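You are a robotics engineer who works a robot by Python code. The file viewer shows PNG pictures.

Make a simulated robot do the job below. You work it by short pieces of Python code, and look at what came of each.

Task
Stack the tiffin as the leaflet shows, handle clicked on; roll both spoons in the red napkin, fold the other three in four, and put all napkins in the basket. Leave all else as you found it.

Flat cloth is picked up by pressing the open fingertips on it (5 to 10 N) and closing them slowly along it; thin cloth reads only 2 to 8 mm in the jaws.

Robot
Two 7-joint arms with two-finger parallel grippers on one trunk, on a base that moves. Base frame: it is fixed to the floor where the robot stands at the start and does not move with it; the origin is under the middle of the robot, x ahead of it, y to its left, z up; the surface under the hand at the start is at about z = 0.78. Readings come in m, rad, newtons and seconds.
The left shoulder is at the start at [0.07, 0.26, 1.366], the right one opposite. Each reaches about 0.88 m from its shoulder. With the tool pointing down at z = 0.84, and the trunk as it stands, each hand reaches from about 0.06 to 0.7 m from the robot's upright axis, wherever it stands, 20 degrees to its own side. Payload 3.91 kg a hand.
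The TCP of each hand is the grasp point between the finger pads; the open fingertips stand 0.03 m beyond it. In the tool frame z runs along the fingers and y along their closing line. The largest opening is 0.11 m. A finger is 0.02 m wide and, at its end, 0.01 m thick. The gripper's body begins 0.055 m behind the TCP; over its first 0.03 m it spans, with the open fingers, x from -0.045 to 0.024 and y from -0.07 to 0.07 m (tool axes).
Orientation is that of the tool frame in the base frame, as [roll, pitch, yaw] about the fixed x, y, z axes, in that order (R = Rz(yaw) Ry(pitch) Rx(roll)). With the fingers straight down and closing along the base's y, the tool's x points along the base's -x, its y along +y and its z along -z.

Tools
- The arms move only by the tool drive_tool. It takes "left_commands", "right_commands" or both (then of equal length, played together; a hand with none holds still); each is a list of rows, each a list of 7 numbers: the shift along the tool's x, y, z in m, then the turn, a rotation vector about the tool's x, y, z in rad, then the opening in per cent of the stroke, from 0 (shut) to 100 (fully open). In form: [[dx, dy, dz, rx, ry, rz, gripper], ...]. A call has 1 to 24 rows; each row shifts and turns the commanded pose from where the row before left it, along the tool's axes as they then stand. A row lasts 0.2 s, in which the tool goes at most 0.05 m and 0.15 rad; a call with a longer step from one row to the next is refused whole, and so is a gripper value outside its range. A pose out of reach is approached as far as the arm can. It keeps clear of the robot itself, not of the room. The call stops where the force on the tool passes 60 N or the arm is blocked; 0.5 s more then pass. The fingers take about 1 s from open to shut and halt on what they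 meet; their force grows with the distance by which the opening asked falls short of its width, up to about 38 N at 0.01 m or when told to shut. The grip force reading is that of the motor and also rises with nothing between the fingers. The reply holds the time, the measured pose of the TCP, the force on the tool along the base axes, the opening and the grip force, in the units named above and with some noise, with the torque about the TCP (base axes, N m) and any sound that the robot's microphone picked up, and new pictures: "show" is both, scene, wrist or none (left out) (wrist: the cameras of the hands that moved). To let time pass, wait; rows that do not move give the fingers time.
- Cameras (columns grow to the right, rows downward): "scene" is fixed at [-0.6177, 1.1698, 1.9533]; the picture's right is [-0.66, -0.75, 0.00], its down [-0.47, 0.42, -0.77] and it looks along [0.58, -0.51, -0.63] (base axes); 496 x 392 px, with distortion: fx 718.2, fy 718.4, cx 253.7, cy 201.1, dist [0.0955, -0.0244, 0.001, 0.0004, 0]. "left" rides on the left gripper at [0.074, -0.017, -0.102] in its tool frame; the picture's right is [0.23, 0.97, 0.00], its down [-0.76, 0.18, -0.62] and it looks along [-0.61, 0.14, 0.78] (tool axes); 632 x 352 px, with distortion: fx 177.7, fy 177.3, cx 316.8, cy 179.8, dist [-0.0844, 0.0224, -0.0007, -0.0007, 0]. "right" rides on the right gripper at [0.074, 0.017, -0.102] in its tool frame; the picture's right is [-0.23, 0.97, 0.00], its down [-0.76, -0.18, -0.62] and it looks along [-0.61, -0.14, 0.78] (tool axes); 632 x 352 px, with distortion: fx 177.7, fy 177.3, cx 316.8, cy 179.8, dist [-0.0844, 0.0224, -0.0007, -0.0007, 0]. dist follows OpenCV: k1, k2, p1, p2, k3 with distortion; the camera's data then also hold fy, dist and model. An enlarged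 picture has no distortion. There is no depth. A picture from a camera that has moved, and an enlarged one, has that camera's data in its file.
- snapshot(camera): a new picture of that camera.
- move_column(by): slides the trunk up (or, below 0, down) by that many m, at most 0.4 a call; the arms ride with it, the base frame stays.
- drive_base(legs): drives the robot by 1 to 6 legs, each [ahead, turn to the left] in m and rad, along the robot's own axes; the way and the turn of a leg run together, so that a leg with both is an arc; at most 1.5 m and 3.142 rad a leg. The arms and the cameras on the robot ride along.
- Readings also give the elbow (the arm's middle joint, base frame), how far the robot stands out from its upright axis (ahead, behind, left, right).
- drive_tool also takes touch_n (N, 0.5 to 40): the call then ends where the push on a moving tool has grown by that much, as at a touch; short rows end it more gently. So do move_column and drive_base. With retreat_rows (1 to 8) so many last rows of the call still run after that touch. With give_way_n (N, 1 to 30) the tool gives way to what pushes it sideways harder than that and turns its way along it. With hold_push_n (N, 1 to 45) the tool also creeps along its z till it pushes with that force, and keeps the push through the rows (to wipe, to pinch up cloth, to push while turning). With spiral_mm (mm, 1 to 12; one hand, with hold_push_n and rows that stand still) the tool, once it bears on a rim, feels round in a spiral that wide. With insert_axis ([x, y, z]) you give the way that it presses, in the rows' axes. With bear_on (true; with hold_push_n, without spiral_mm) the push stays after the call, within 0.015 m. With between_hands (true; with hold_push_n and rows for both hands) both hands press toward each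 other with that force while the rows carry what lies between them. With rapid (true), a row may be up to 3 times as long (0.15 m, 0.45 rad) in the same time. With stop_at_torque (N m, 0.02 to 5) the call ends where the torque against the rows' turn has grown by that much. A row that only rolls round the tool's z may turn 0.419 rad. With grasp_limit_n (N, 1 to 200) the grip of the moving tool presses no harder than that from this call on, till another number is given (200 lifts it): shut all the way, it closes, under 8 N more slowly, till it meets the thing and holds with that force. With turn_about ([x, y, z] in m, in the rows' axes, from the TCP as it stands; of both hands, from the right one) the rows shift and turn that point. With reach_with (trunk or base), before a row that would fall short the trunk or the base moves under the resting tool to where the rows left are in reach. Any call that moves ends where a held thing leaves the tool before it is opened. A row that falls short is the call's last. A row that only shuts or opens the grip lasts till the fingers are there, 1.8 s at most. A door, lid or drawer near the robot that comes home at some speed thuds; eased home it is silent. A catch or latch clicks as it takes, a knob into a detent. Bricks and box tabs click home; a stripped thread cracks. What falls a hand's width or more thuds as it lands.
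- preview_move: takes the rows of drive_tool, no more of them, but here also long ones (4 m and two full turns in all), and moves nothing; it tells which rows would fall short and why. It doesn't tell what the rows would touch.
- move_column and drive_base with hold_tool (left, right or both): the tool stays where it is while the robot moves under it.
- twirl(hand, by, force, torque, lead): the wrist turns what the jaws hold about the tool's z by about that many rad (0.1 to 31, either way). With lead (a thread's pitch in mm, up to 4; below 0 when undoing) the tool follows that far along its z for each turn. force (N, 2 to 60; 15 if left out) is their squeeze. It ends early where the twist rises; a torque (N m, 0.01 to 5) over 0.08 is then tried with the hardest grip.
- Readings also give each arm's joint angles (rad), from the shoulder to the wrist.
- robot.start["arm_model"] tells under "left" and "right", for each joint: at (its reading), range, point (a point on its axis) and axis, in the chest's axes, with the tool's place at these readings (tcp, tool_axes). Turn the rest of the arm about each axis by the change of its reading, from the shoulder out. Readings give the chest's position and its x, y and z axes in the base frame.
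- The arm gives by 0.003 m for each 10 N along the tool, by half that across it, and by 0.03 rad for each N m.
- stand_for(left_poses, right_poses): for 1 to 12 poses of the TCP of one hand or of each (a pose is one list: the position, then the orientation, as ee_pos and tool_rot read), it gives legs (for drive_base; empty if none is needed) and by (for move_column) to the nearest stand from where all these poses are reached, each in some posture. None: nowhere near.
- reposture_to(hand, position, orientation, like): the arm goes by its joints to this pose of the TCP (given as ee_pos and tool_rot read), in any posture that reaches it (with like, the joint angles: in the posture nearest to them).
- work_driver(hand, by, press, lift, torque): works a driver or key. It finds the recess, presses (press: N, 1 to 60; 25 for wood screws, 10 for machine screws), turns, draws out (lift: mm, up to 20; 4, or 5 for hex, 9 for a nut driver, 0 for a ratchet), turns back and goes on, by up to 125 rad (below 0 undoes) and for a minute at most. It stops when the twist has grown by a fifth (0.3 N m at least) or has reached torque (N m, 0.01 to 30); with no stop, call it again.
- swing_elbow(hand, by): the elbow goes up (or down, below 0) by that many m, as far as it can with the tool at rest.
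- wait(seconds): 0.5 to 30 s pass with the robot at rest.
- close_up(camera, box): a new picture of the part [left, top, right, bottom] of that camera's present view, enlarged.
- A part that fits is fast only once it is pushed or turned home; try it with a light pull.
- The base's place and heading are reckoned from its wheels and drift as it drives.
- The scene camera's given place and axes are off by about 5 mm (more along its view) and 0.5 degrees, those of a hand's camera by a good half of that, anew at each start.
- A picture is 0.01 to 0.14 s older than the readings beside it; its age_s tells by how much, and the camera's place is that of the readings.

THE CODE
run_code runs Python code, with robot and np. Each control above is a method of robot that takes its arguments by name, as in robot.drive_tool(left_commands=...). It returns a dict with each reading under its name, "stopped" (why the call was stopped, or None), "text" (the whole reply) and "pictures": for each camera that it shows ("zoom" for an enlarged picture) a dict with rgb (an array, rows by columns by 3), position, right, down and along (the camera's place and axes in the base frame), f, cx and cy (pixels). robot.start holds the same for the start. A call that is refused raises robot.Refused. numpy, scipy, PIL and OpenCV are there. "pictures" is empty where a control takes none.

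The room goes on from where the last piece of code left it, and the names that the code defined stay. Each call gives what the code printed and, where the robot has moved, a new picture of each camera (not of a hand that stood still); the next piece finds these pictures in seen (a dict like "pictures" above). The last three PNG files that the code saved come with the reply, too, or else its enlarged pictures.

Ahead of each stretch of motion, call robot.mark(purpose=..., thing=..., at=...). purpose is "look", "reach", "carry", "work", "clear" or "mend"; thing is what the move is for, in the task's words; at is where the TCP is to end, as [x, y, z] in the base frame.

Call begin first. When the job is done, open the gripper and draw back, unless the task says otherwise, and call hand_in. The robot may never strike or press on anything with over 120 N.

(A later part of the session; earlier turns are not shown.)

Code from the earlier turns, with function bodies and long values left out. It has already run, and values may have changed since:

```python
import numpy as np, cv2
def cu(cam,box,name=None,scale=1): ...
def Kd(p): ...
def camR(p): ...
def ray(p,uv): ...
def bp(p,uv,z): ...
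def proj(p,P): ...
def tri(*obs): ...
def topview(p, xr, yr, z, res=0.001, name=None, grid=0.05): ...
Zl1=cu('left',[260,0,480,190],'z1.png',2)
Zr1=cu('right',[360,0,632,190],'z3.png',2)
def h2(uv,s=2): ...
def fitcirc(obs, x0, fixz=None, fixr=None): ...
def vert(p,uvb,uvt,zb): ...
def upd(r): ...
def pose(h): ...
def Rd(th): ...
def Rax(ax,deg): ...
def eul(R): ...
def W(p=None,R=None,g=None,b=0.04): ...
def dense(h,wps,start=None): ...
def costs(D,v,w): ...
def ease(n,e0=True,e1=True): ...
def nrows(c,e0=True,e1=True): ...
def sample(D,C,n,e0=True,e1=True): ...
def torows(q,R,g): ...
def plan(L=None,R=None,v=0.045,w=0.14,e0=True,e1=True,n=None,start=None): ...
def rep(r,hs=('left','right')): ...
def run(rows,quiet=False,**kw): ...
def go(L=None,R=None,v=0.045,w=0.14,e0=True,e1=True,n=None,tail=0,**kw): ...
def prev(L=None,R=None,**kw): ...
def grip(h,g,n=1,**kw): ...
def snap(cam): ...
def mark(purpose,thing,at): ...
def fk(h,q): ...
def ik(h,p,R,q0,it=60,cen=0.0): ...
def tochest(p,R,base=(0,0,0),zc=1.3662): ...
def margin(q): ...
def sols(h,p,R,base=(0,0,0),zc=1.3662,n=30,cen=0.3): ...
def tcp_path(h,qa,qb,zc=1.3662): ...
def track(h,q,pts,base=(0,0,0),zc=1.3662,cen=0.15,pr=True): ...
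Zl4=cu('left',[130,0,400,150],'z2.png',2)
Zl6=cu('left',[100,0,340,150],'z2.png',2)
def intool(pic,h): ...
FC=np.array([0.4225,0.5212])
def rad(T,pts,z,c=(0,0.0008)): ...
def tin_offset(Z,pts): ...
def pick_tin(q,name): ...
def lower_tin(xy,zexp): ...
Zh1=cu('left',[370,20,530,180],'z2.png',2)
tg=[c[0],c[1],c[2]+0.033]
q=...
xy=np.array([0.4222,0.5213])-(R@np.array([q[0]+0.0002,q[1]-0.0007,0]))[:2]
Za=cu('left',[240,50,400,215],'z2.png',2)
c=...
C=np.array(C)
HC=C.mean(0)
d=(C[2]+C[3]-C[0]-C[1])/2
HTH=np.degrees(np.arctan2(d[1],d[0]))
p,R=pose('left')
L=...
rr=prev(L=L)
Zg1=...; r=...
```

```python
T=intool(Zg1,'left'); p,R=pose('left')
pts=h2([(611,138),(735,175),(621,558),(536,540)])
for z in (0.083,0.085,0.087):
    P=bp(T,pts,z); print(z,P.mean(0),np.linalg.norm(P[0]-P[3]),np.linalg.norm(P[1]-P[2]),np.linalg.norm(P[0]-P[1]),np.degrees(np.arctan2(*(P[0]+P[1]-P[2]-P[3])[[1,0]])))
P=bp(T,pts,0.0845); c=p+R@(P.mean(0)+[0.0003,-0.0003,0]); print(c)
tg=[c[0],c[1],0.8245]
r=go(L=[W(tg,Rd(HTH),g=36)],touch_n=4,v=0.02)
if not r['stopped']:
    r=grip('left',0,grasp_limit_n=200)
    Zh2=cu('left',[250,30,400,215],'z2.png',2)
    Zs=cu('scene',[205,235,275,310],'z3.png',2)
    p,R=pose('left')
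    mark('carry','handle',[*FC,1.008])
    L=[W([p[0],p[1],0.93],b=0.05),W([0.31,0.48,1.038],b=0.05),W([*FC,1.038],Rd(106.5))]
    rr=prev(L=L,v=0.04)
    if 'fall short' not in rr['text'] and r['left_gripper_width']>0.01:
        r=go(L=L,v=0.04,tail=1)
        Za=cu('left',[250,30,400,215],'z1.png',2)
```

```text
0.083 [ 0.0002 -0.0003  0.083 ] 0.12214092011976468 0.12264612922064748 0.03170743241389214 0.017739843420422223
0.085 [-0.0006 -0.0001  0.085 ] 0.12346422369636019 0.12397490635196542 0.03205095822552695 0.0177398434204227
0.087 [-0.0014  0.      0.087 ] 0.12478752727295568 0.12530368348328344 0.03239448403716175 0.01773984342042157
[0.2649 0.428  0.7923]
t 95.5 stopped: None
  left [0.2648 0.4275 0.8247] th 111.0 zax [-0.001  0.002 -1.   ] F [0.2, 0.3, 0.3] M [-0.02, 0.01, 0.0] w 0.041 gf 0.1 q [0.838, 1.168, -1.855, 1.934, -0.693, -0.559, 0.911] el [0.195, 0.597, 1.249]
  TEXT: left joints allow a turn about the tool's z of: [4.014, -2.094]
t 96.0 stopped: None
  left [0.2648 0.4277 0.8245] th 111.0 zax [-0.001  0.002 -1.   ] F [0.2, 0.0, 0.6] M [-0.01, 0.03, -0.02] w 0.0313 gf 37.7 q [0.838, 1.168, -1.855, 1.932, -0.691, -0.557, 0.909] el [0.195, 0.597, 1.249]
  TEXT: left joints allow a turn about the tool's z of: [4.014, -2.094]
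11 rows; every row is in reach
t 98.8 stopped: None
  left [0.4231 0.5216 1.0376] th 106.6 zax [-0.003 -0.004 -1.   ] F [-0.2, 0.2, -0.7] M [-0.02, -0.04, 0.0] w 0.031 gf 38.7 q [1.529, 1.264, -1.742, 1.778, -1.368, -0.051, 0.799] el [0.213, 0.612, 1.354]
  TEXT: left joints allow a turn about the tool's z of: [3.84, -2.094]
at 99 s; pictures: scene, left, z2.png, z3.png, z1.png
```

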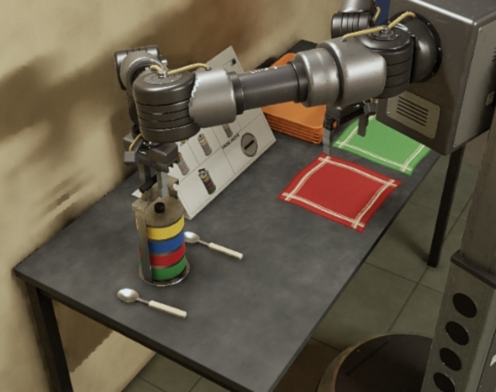

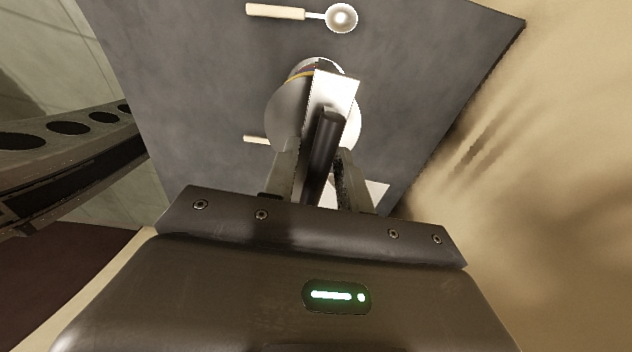

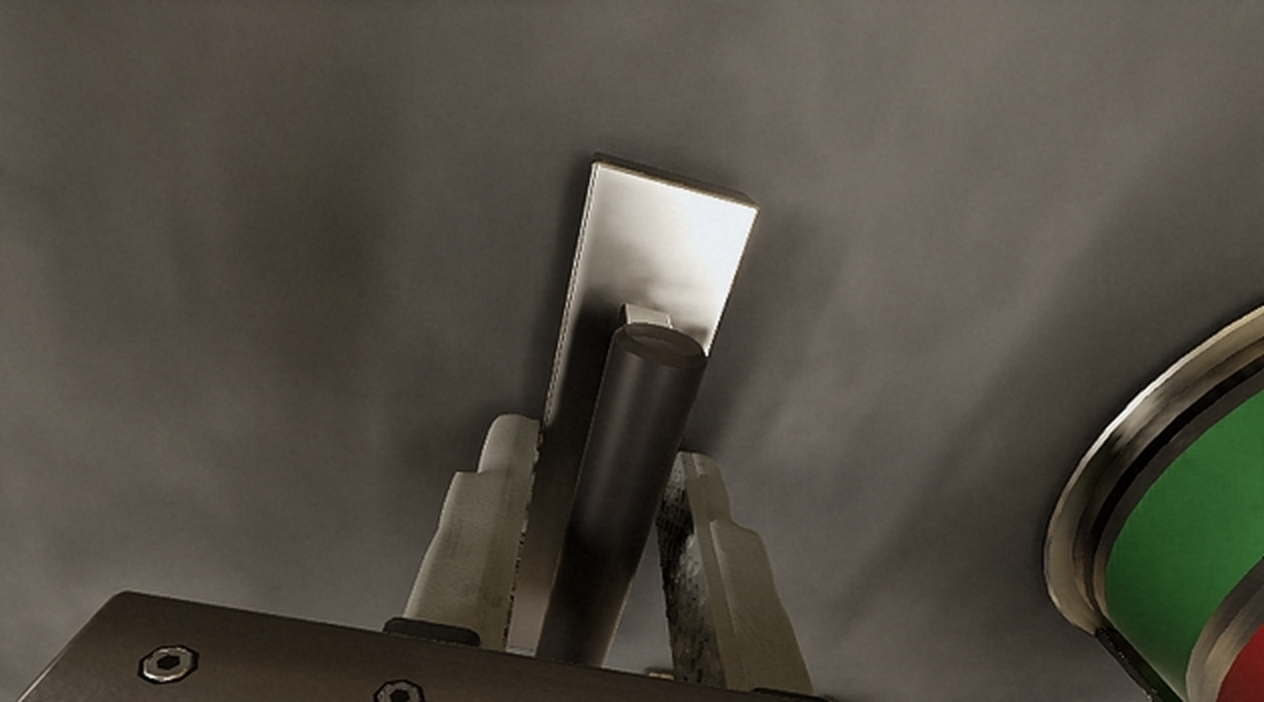

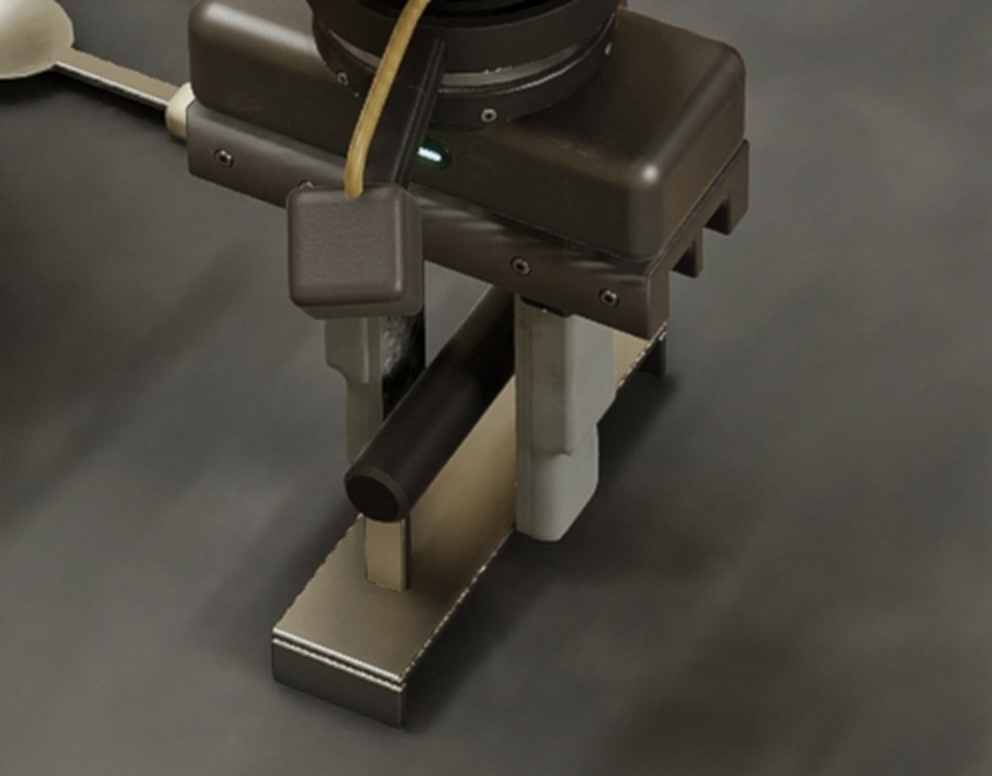

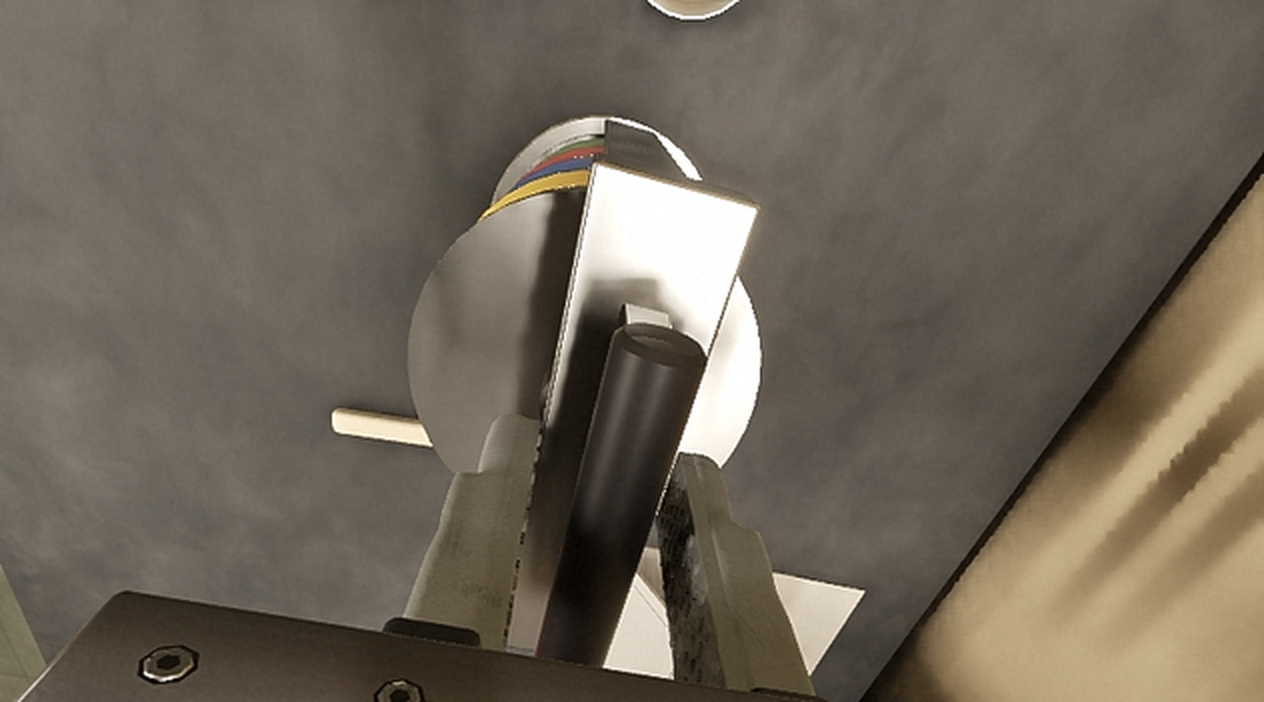

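```python
Zb=cu('left',[285,50,385,110],'z1.png',2)
Zs=cu('scene',[115,165,195,240],'z2.png',2)
T=intool(Za,'left'); p,R=pose('left')
for z in (0.028,0.030,0.032):
    P=bp(T,h2([(594,162),(760,208)]),z); print(z,P,P.mean(0),np.linalg.norm(P[0]-P[1]))
    print(bp(T,h2([(545,420),(708,350)]),z))
print('strap in tool',R.T@(np.array([0.407,0.5748,0.974])-p))
print('lid',fitcirc([(Za,h2([(407,360),(425,280),(480,218),(550,191),(745,285),(762,360),(745,425),(440,455)]))],[0.42,0.52,0.955,0.052],fixr=0.052))
```

```text
0.028 [[ 0.0618 -0.0151  0.028 ]
 [ 0.0618  0.0153  0.028 ]] [0.0618 0.0001 0.028 ] 0.030436836583527072
[[ 0.013  -0.015   0.028 ]
 [ 0.0357  0.0146  0.028 ]]
0.03 [[ 0.0616 -0.0151  0.03  ]
 [ 0.0616  0.0158  0.03  ]] [0.0616 0.0003 0.03  ] 0.030906540851791377
[[ 0.0121 -0.015   0.03  ]
 [ 0.0351  0.0151  0.03  ]]
0.032 [[ 0.0614 -0.0151  0.032 ]
 [ 0.0614  0.0163  0.032 ]] [0.0614 0.0006 0.032 ] 0.03137624512005569
[[ 0.0111 -0.0149  0.032 ]
 [ 0.0345  0.0156  0.032 ]]
strap in tool [0.0558 0.     0.0634]
lid (array([0.4181, 0.52  , 0.9557, 0.052 ]), np.float64(0.0008044808908495293))
at 99 s; pictures: z1.png, z2.png
```

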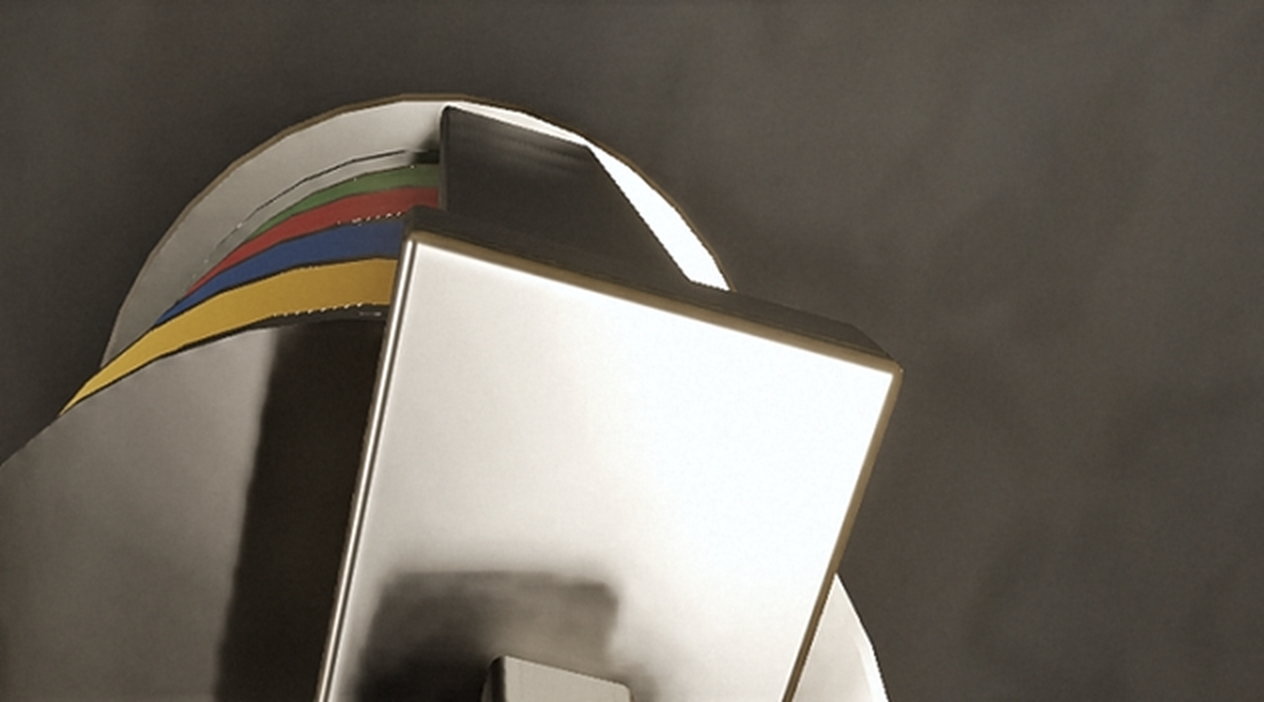

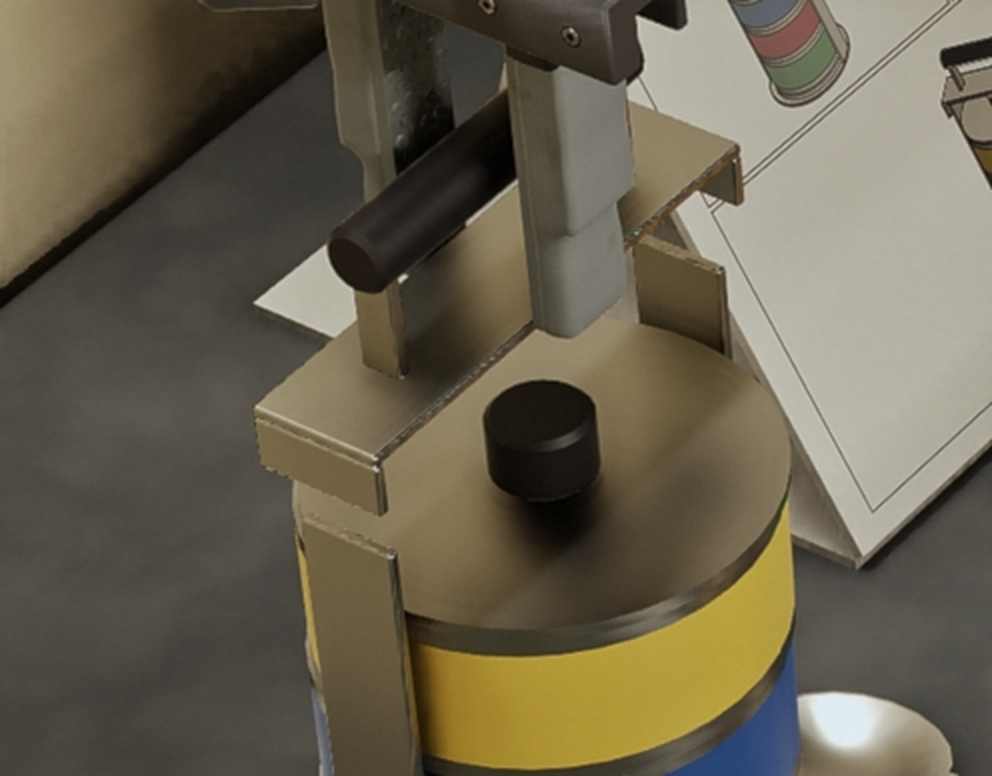

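```python
Zs1b=cu('scene',[110,170,205,265],'z1.png',2)
Zs2b=cu('scene',[110,180,205,295],'z2.png',2)
```

```text
at 99 s; pictures: z1.png, z2.png
```

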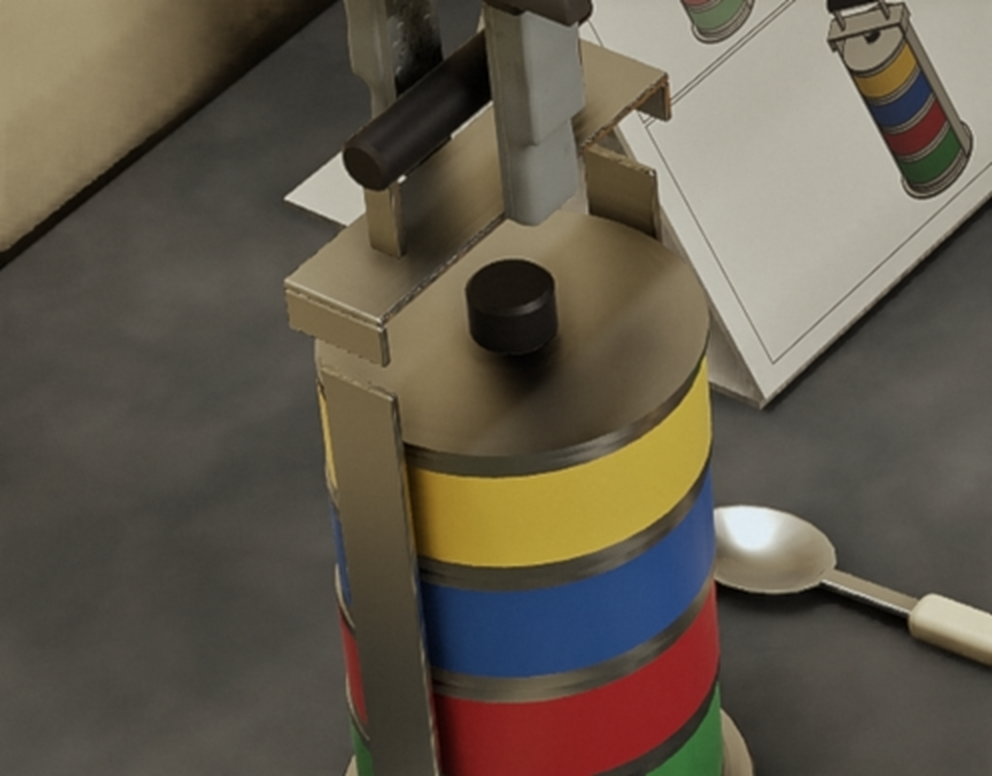

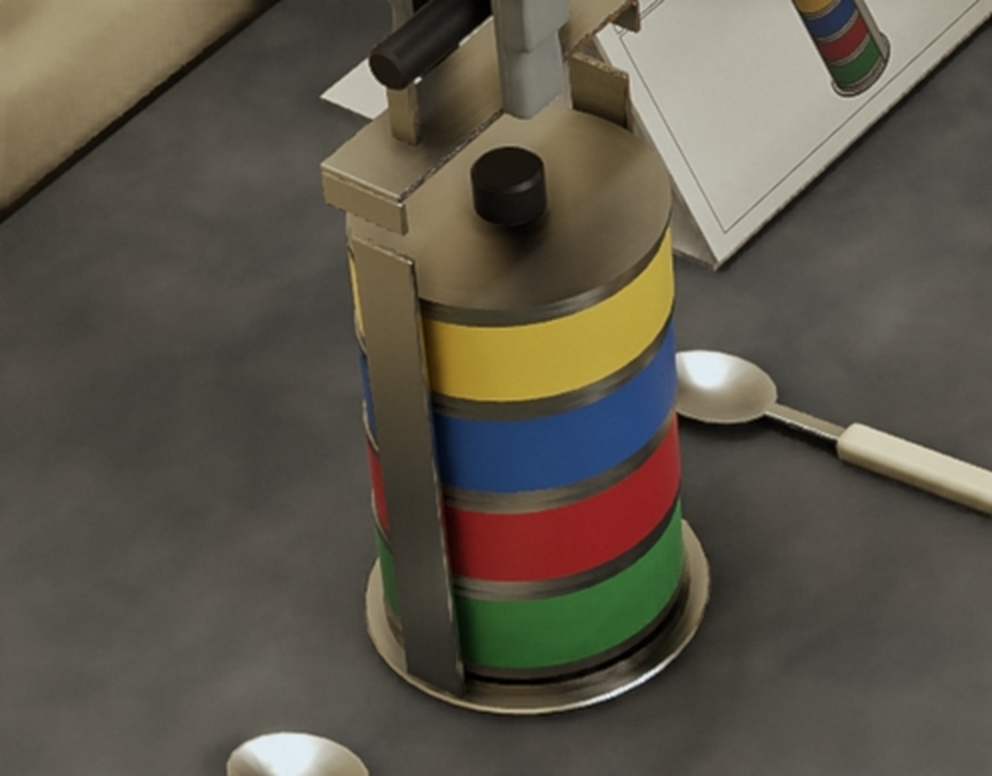

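```python
U=np.array([np.cos(np.radians(16.5)),np.sin(np.radians(16.5)),0]); V=np.array([-U[1],U[0],0]); EZ=np.array([0,0,1.])
C0=np.array([0.4226,0.5214,0])
def at(du,dv,z,c=None): return (C0 if c is None else c)+du*U+dv*V+z*EZ
mark('mend','tiffin stack',at(-0.078,0,0.972))
r=go(L=[W(at(-0.092,0,1.036),b=0.025),W(at(-0.092,0,0.972))],v=0.03,quiet=True)
r=go(L=[W(at(-0.0795,0,0.972))],v=0.003,touch_n=8,tail=1)
Zs1b=cu('scene',[110,170,205,265],'z1.png',2)
Za=cu('left',[280,40,460,200],'z2.png',2)
```

```text
t 102.4 stopped: None
  left [0.3464 0.4992 0.9728] th 106.6 zax [-0.003 -0.004 -1.   ] F [-1.1, -0.2, -0.8] M [-0.01, -0.01, 0.0] w 0.031 gf 37.9 q [1.325, 1.363, -1.78, 1.991, -1.175, -0.222, 0.878] el [0.173, 0.624, 1.333]
  TEXT: left joints allow a turn about the tool's z of: [3.84, -2.094]
at 102 s; pictures: scene, left, z1.png, z2.png
```

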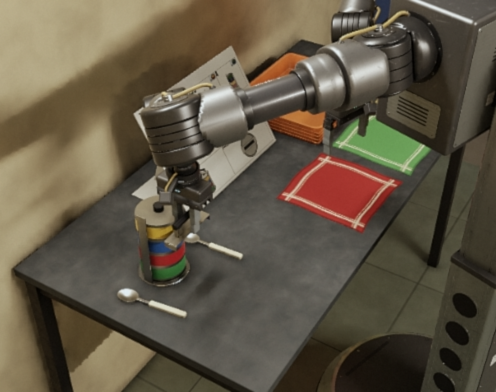

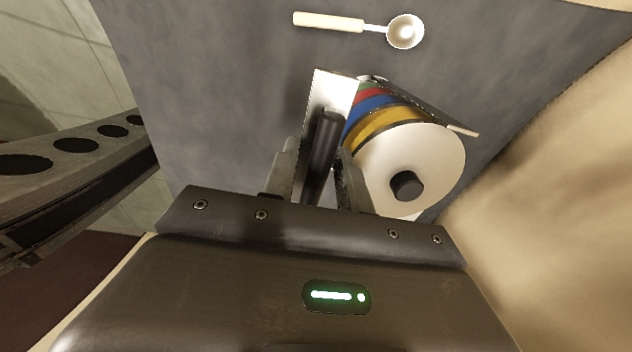

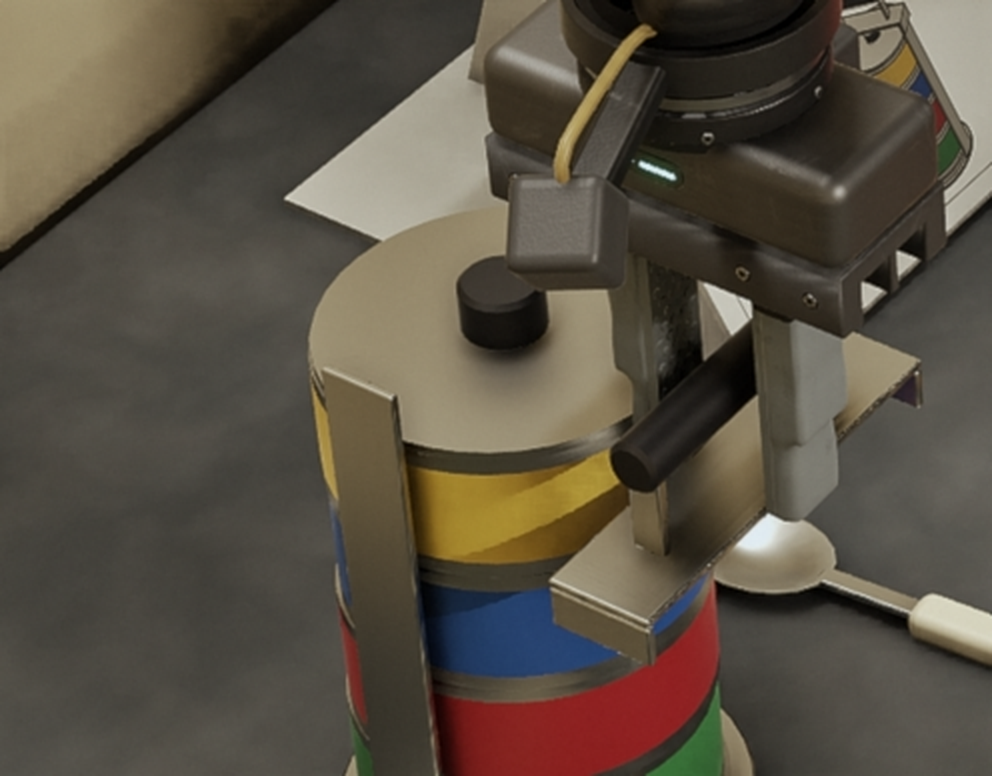

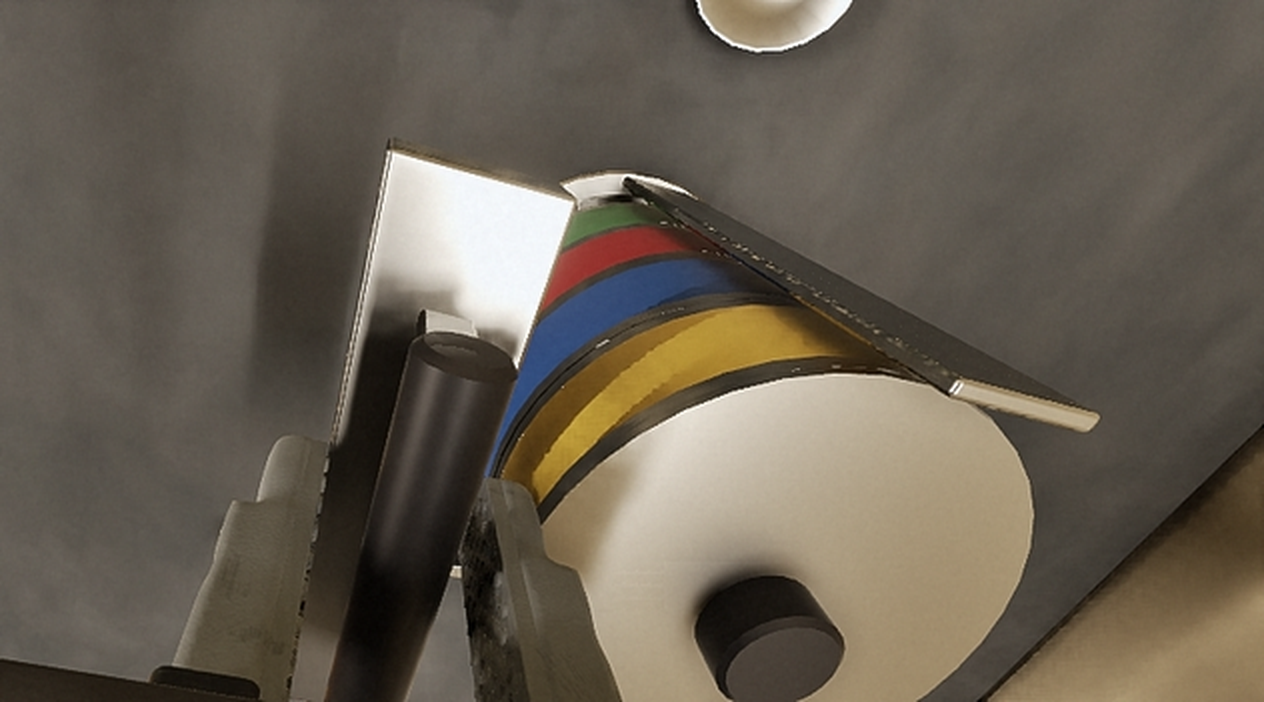

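```python
r=run({'left':[[0,0.001,0,0,0,0,0],[0,0.0012,0,0,0,0,0],[0,0,0,0,0,0,0]]})
Zs1b=cu('scene',[110,170,205,265],'z1.png',2)
mark('carry','handle',[0.4229,0.5215,1.008])
r=go(L=[W(at(-0.088,0,0.985),b=0.008),W(at(-0.088,0,1.04),b=0.02),W([0.4229,0.5215,1.04],b=0.012),W([0.4229,0.5215,1.026],Rd(106.5))],v=0.025,tail=1)
Zs2b=cu('scene',[110,170,205,265],'z2.png',2)
Za=cu('left',[250,30,400,215],'z3.png',2)
```

```text
t 103.2 stopped: None
  left [0.3482 0.4995 0.9725] th 106.6 zax [-0.005 -0.004 -1.   ] F [-1.7, -0.4, -0.7] M [0.0, -0.01, -0.01] w 0.031 gf 37.8 q [1.325, 1.36, -1.78, 1.984, -1.176, -0.218, 0.876] el [0.174, 0.624, 1.3329]
  TEXT: left joints allow a turn about the tool's z of: [3.84, -2.094]
t 105.5 stopped: None
  left [0.4236 0.5218 1.026 ] th 106.2 zax [ 0.  0. -1.] F [0.0, 0.2, -0.6] M [-0.03, -0.01, 0.0] w 0.031 gf 38.0 q [1.562, 1.253, -1.831, 1.77, -1.307, -0.056, 0.792] el [0.217, 0.61, 1.356]
  TEXT: left joints allow a turn about the tool's z of: [3.84, -2.094]
at 106 s; pictures: scene, left, z1.png, z2.png, z3.png
```

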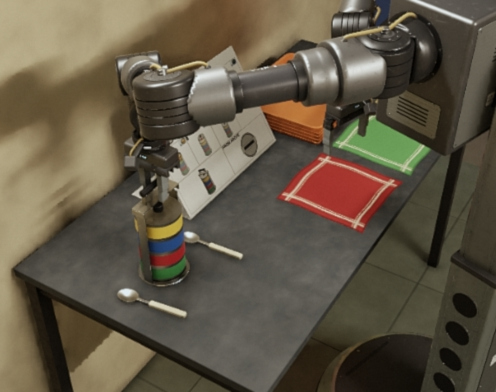

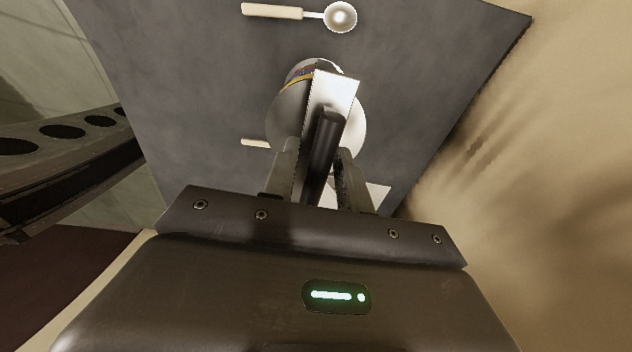

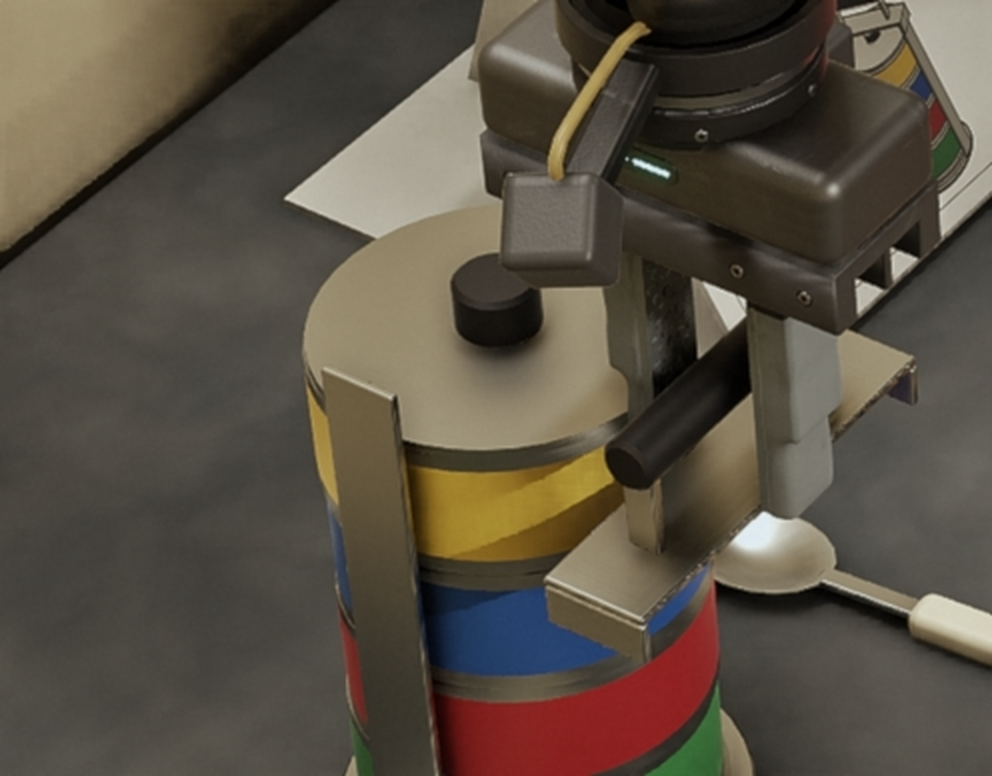

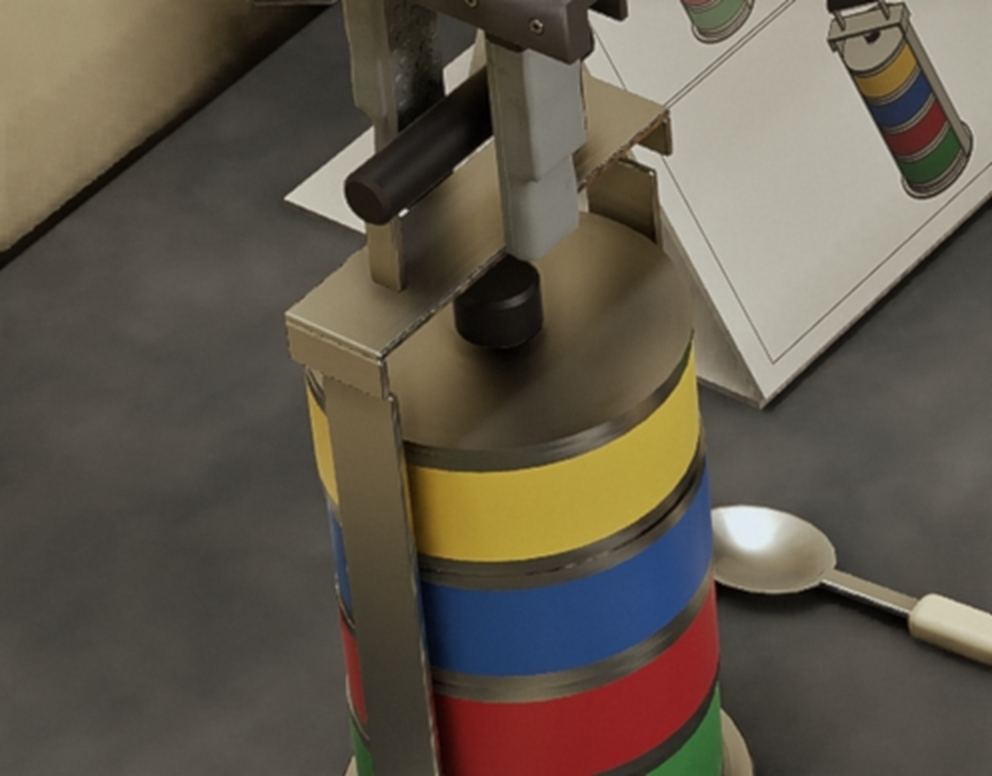

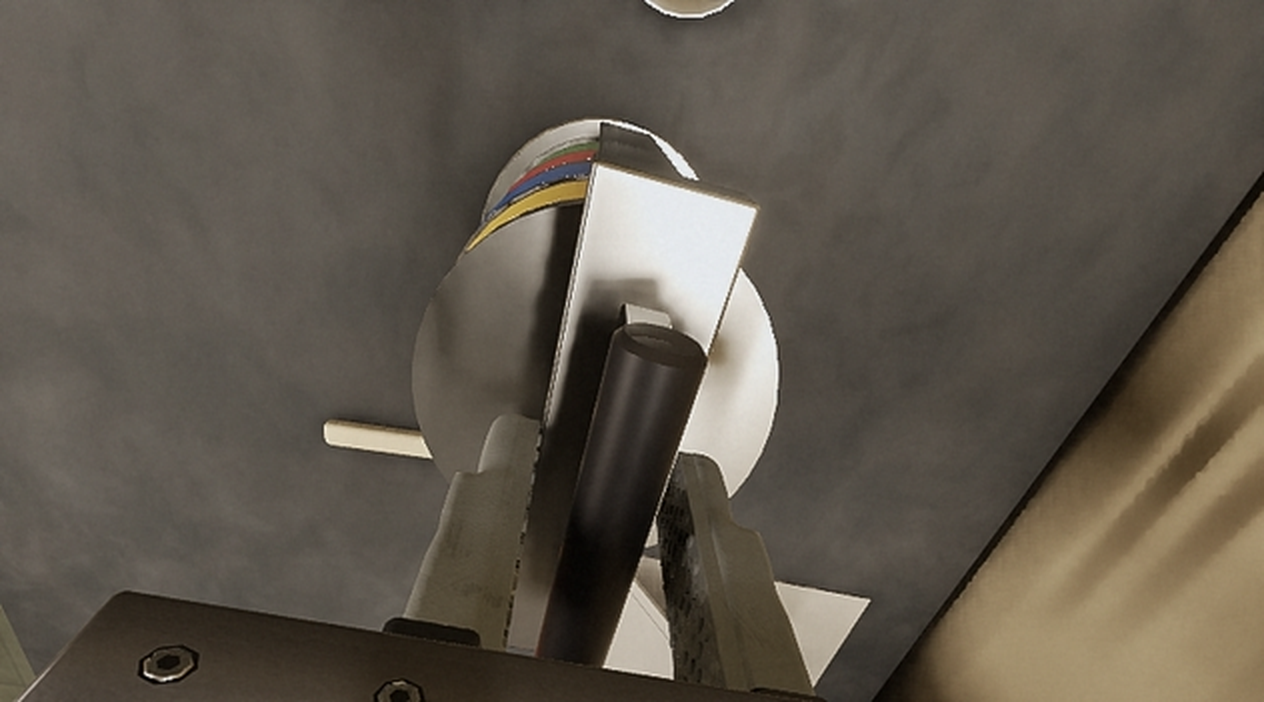

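```python
Zs=cu('scene',[135,215,195,265],'z1.png',2)
r=go(L=[W([0.4229,0.5215,1.023],Rd(106.5),b=0.002),W([0.4229,0.5215,1.002])],v=0.004,touch_n=4,e0=False,e1=False)
Zs2b=cu('scene',[120,175,200,245],'z2.png',2)
```

```text
t 107.4 stopped: stopped in row 7 (left hand): the force on the tool changed by as much as was asked; the commanded pose now lies on the row's line, as far along as the tool got
  left [0.4228 0.5212 1.011 ] th 106.7 zax [ 0.001  0.    -1.   ] F [-0.3, 0.1, -0.6] M [-0.02, -0.01, -0.01] w 0.031 gf 38.1 q [1.522, 1.246, -1.834, 1.756, -1.269, -0.07, 0.791] el [0.219, 0.609, 1.35]
  TEXT: left joints allow a turn about the tool's z of: [3.84, -2.094] | stopped in row 7 (left hand): the force on the tool changed by as much as was asked; the commanded pose now lies on the row's line, as far along as the tool got
at 107 s; pictures: scene, left, z1.png, z2.png
```

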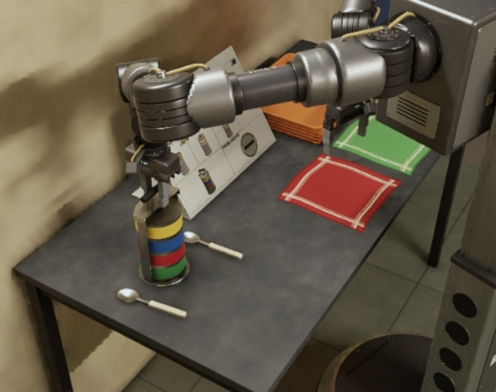

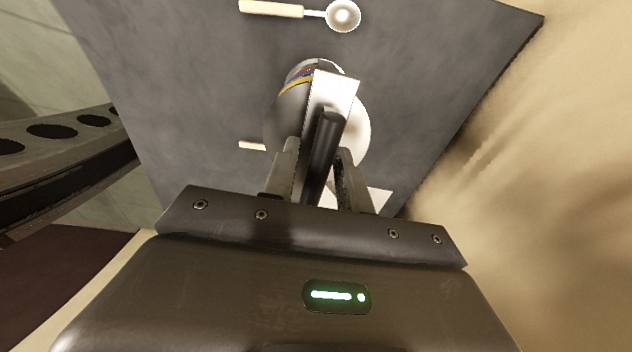

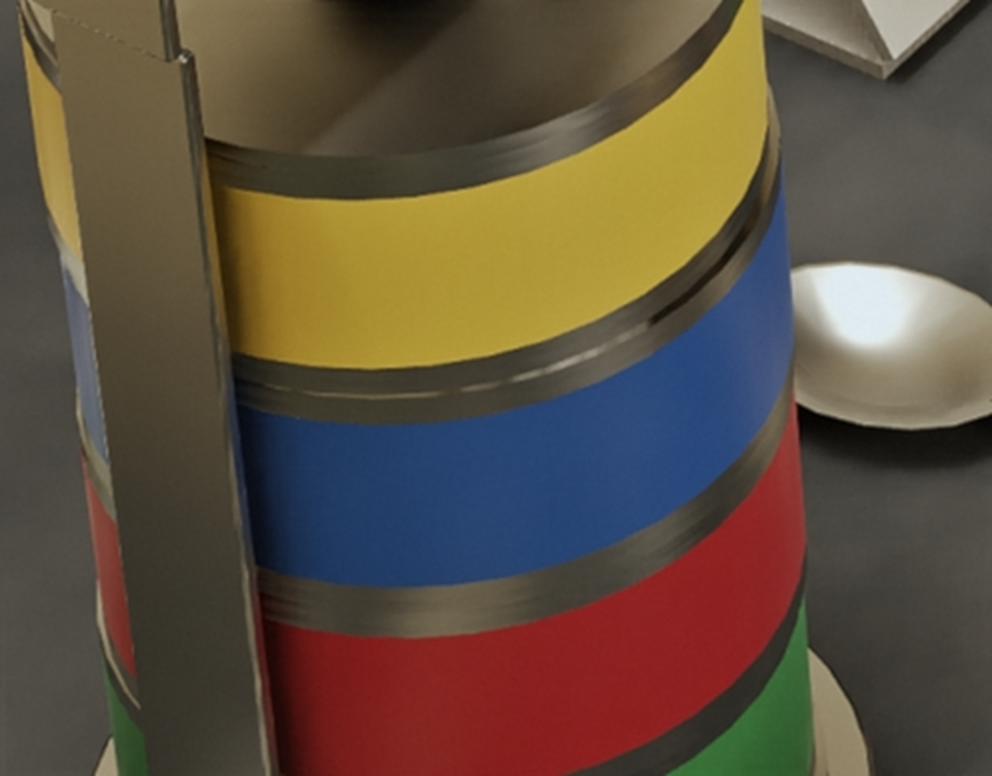

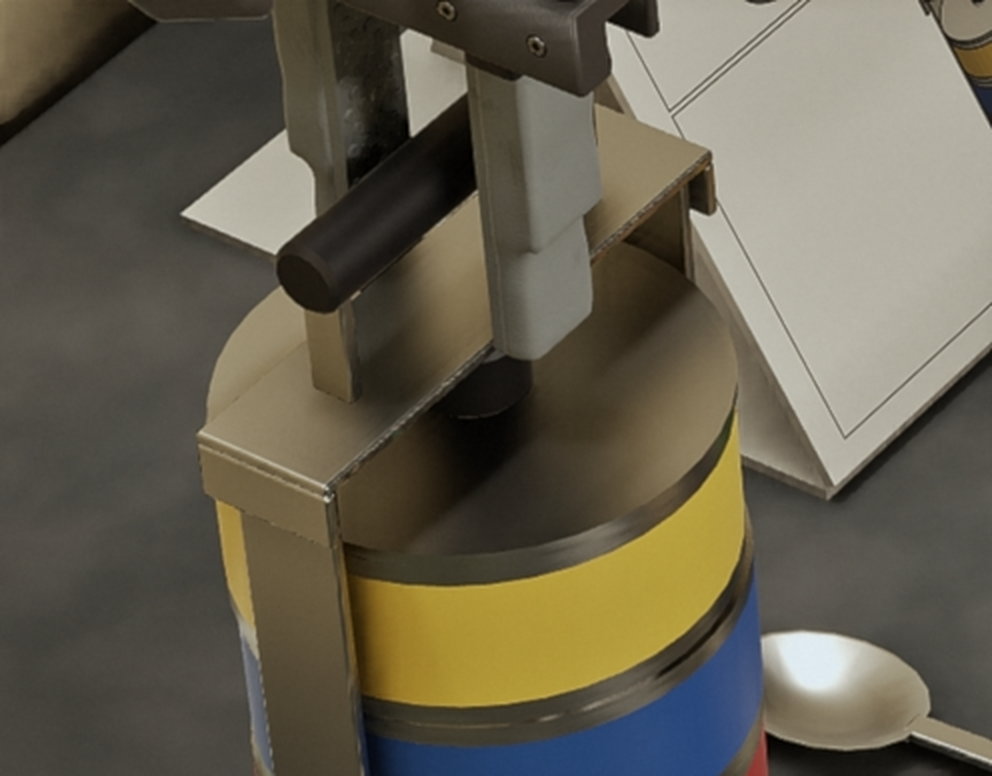

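```python
mark('work','handle',[0.4229,0.5215,1.007])
r=run({'left':[[0,0,0.0015,0,0,0,0]]*10},touch_n=32)
Zs2b=cu('scene',[120,175,200,245],'z2.png',2)
```

```text
t 109.7 stopped: None
  left [0.4224 0.5203 1.006 ] th 106.7 zax [ 0.005  0.006 -1.   ] F [-1.4, 3.7, 24.1] M [0.05, 0.04, -0.02] w 0.0313 gf 38.1 q [1.503, 1.241, -1.833, 1.744, -1.25, -0.082, 0.784] el [0.22, 0.608, 1.347]
  TEXT: left joints allow a turn about the tool's z of: [3.84, -2.269] | heard: snap
at 110 s; pictures: scene, left, z2.png
```

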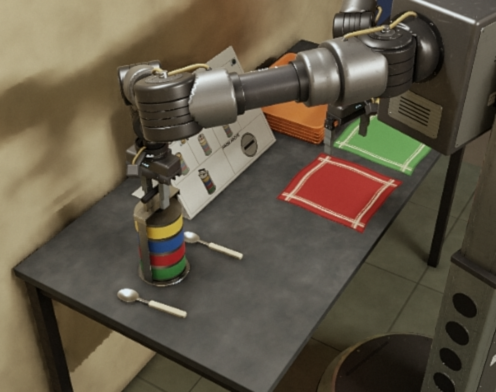

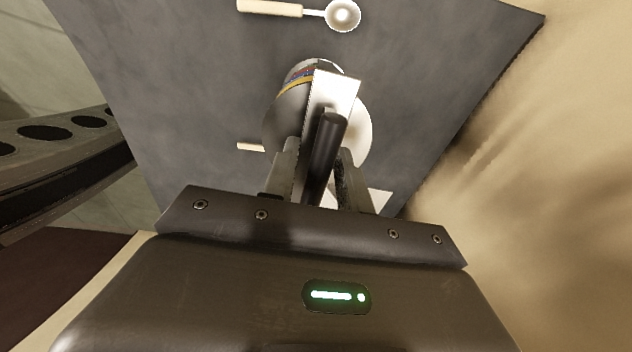

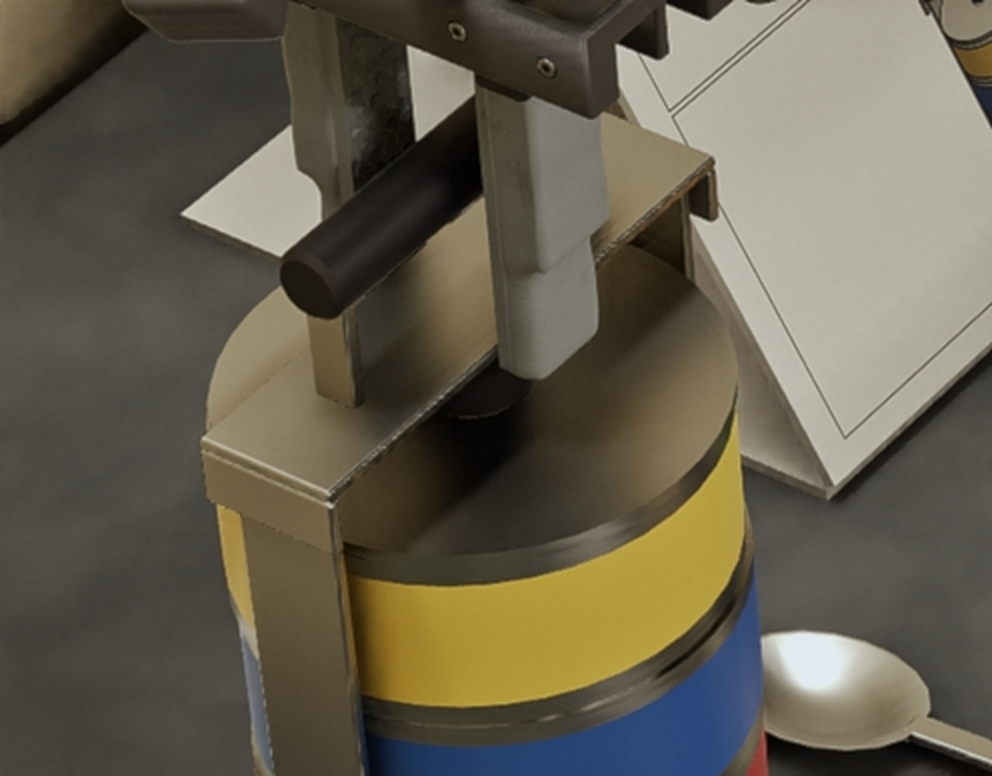

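```python
r=run({'left':[[0,0,-0.004,0,0,0,0],[0,0,-0.004,0,0,0,0],[0,0,-0.002,0,0,0,0],[0,0,-0.002,0,0,0,0],[0,0,0,0,0,0,0],[0,0,0,0,0,0,0],[0,0,0,0,0,0,0]]})
Zs2b=cu('scene',[120,175,200,245],'z2.png',2)
```

```text
t 111.2 stopped: None
  left [0.4227 0.5206 1.0061] th 106.6 zax [ 0.003  0.003 -1.   ] F [-1.2, -1.7, -5.0] M [0.07, -0.16, 0.0] w 0.031 gf 37.9 q [1.504, 1.246, -1.829, 1.758, -1.257, -0.084, 0.792] el [0.218, 0.609, 1.347]
  TEXT: left joints allow a turn about the tool's z of: [3.84, -2.094]
at 111 s; pictures: scene, z2.png
```

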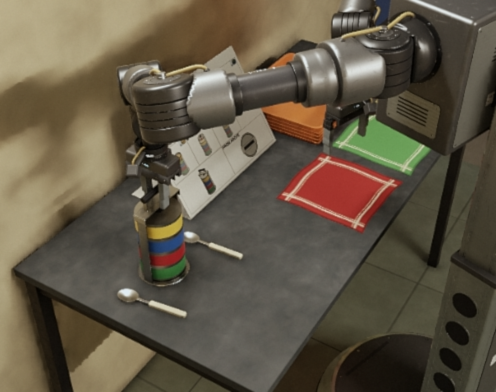

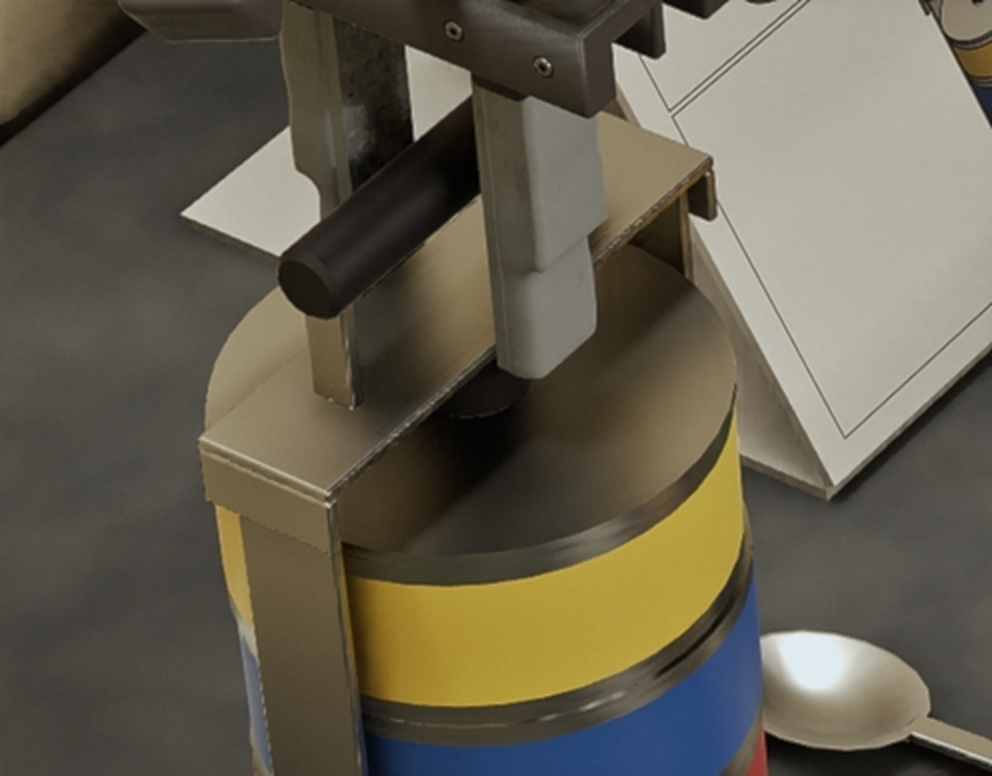

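```python
def uvc(P): P=np.array(P); return np.round(np.c_[P.reshape(-1,3)@U,P.reshape(-1,3)@V,P.reshape(-1,3)[:,2]],4)
def B(u,v,z): return u*U+v*V+z*EZ
print('A end',tri((Zl1,h2((862,238))),(Zl4,h2((903,171))),(Zl6,h2((775,279)))))
print('A neck',tri((Zl1,h2((823,450))),(Zl4,h2((1037,346))),(Zl6,h2((973,383)))))
print('A bowl',tri((Zl1,h2((805,548))),(Zl4,h2((1111,437))),(Zl6,h2((1087,444)))))
print('B end',tri((Zl1,h2((335,264))),(Zl4,h2((562,510))),(Zr1,h2((775,213)))))
print('B neck',tri((Zl1,h2((372,470))),(Zl4,h2((694,627))),(Zr1,h2((755,402)))))
def topuv(p,ur,vr,z,res=0.0005,name=None,grid=0.02):
    q=dict(p); M=np.array([U,V,EZ])
    for k in ('position','right','down','along'): q[k]=M@np.array(p[k])
    return topview(q,ur,vr,z,res,name,grid)
Zr2=cu('right',[190,0,400,200])
topuv(Zr2,(0.16,0.52),(-0.30,0.08),0.780,0.0004,'z1.png')
Zs=cu('scene',[265,135,415,245],'z3.png',2)
topuv(Zs,(0.16,0.52),(-0.30,0.08),0.780,0.0004,'z2.png');
```

```text
A end (array([0.2684, 0.5753, 0.7821]), array([0.0012, 0.0005, 0.0011]))
A neck (array([0.3481, 0.6119, 0.784 ]), array([0.0006, 0.0006, 0.0002]))
A bowl (array([0.3986, 0.6357, 0.7842]), array([0.0009, 0.0004, 0.0006]))
B end (array([0.3255, 0.3657, 0.788 ]), array([0.0009, 0.0015, 0.0011]))
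B neck (array([0.4078, 0.3958, 0.7882]), array([0.0017, 0.0013, 0.0007]))
at 111 s; pictures: z1.png, z3.png, z2.png
```

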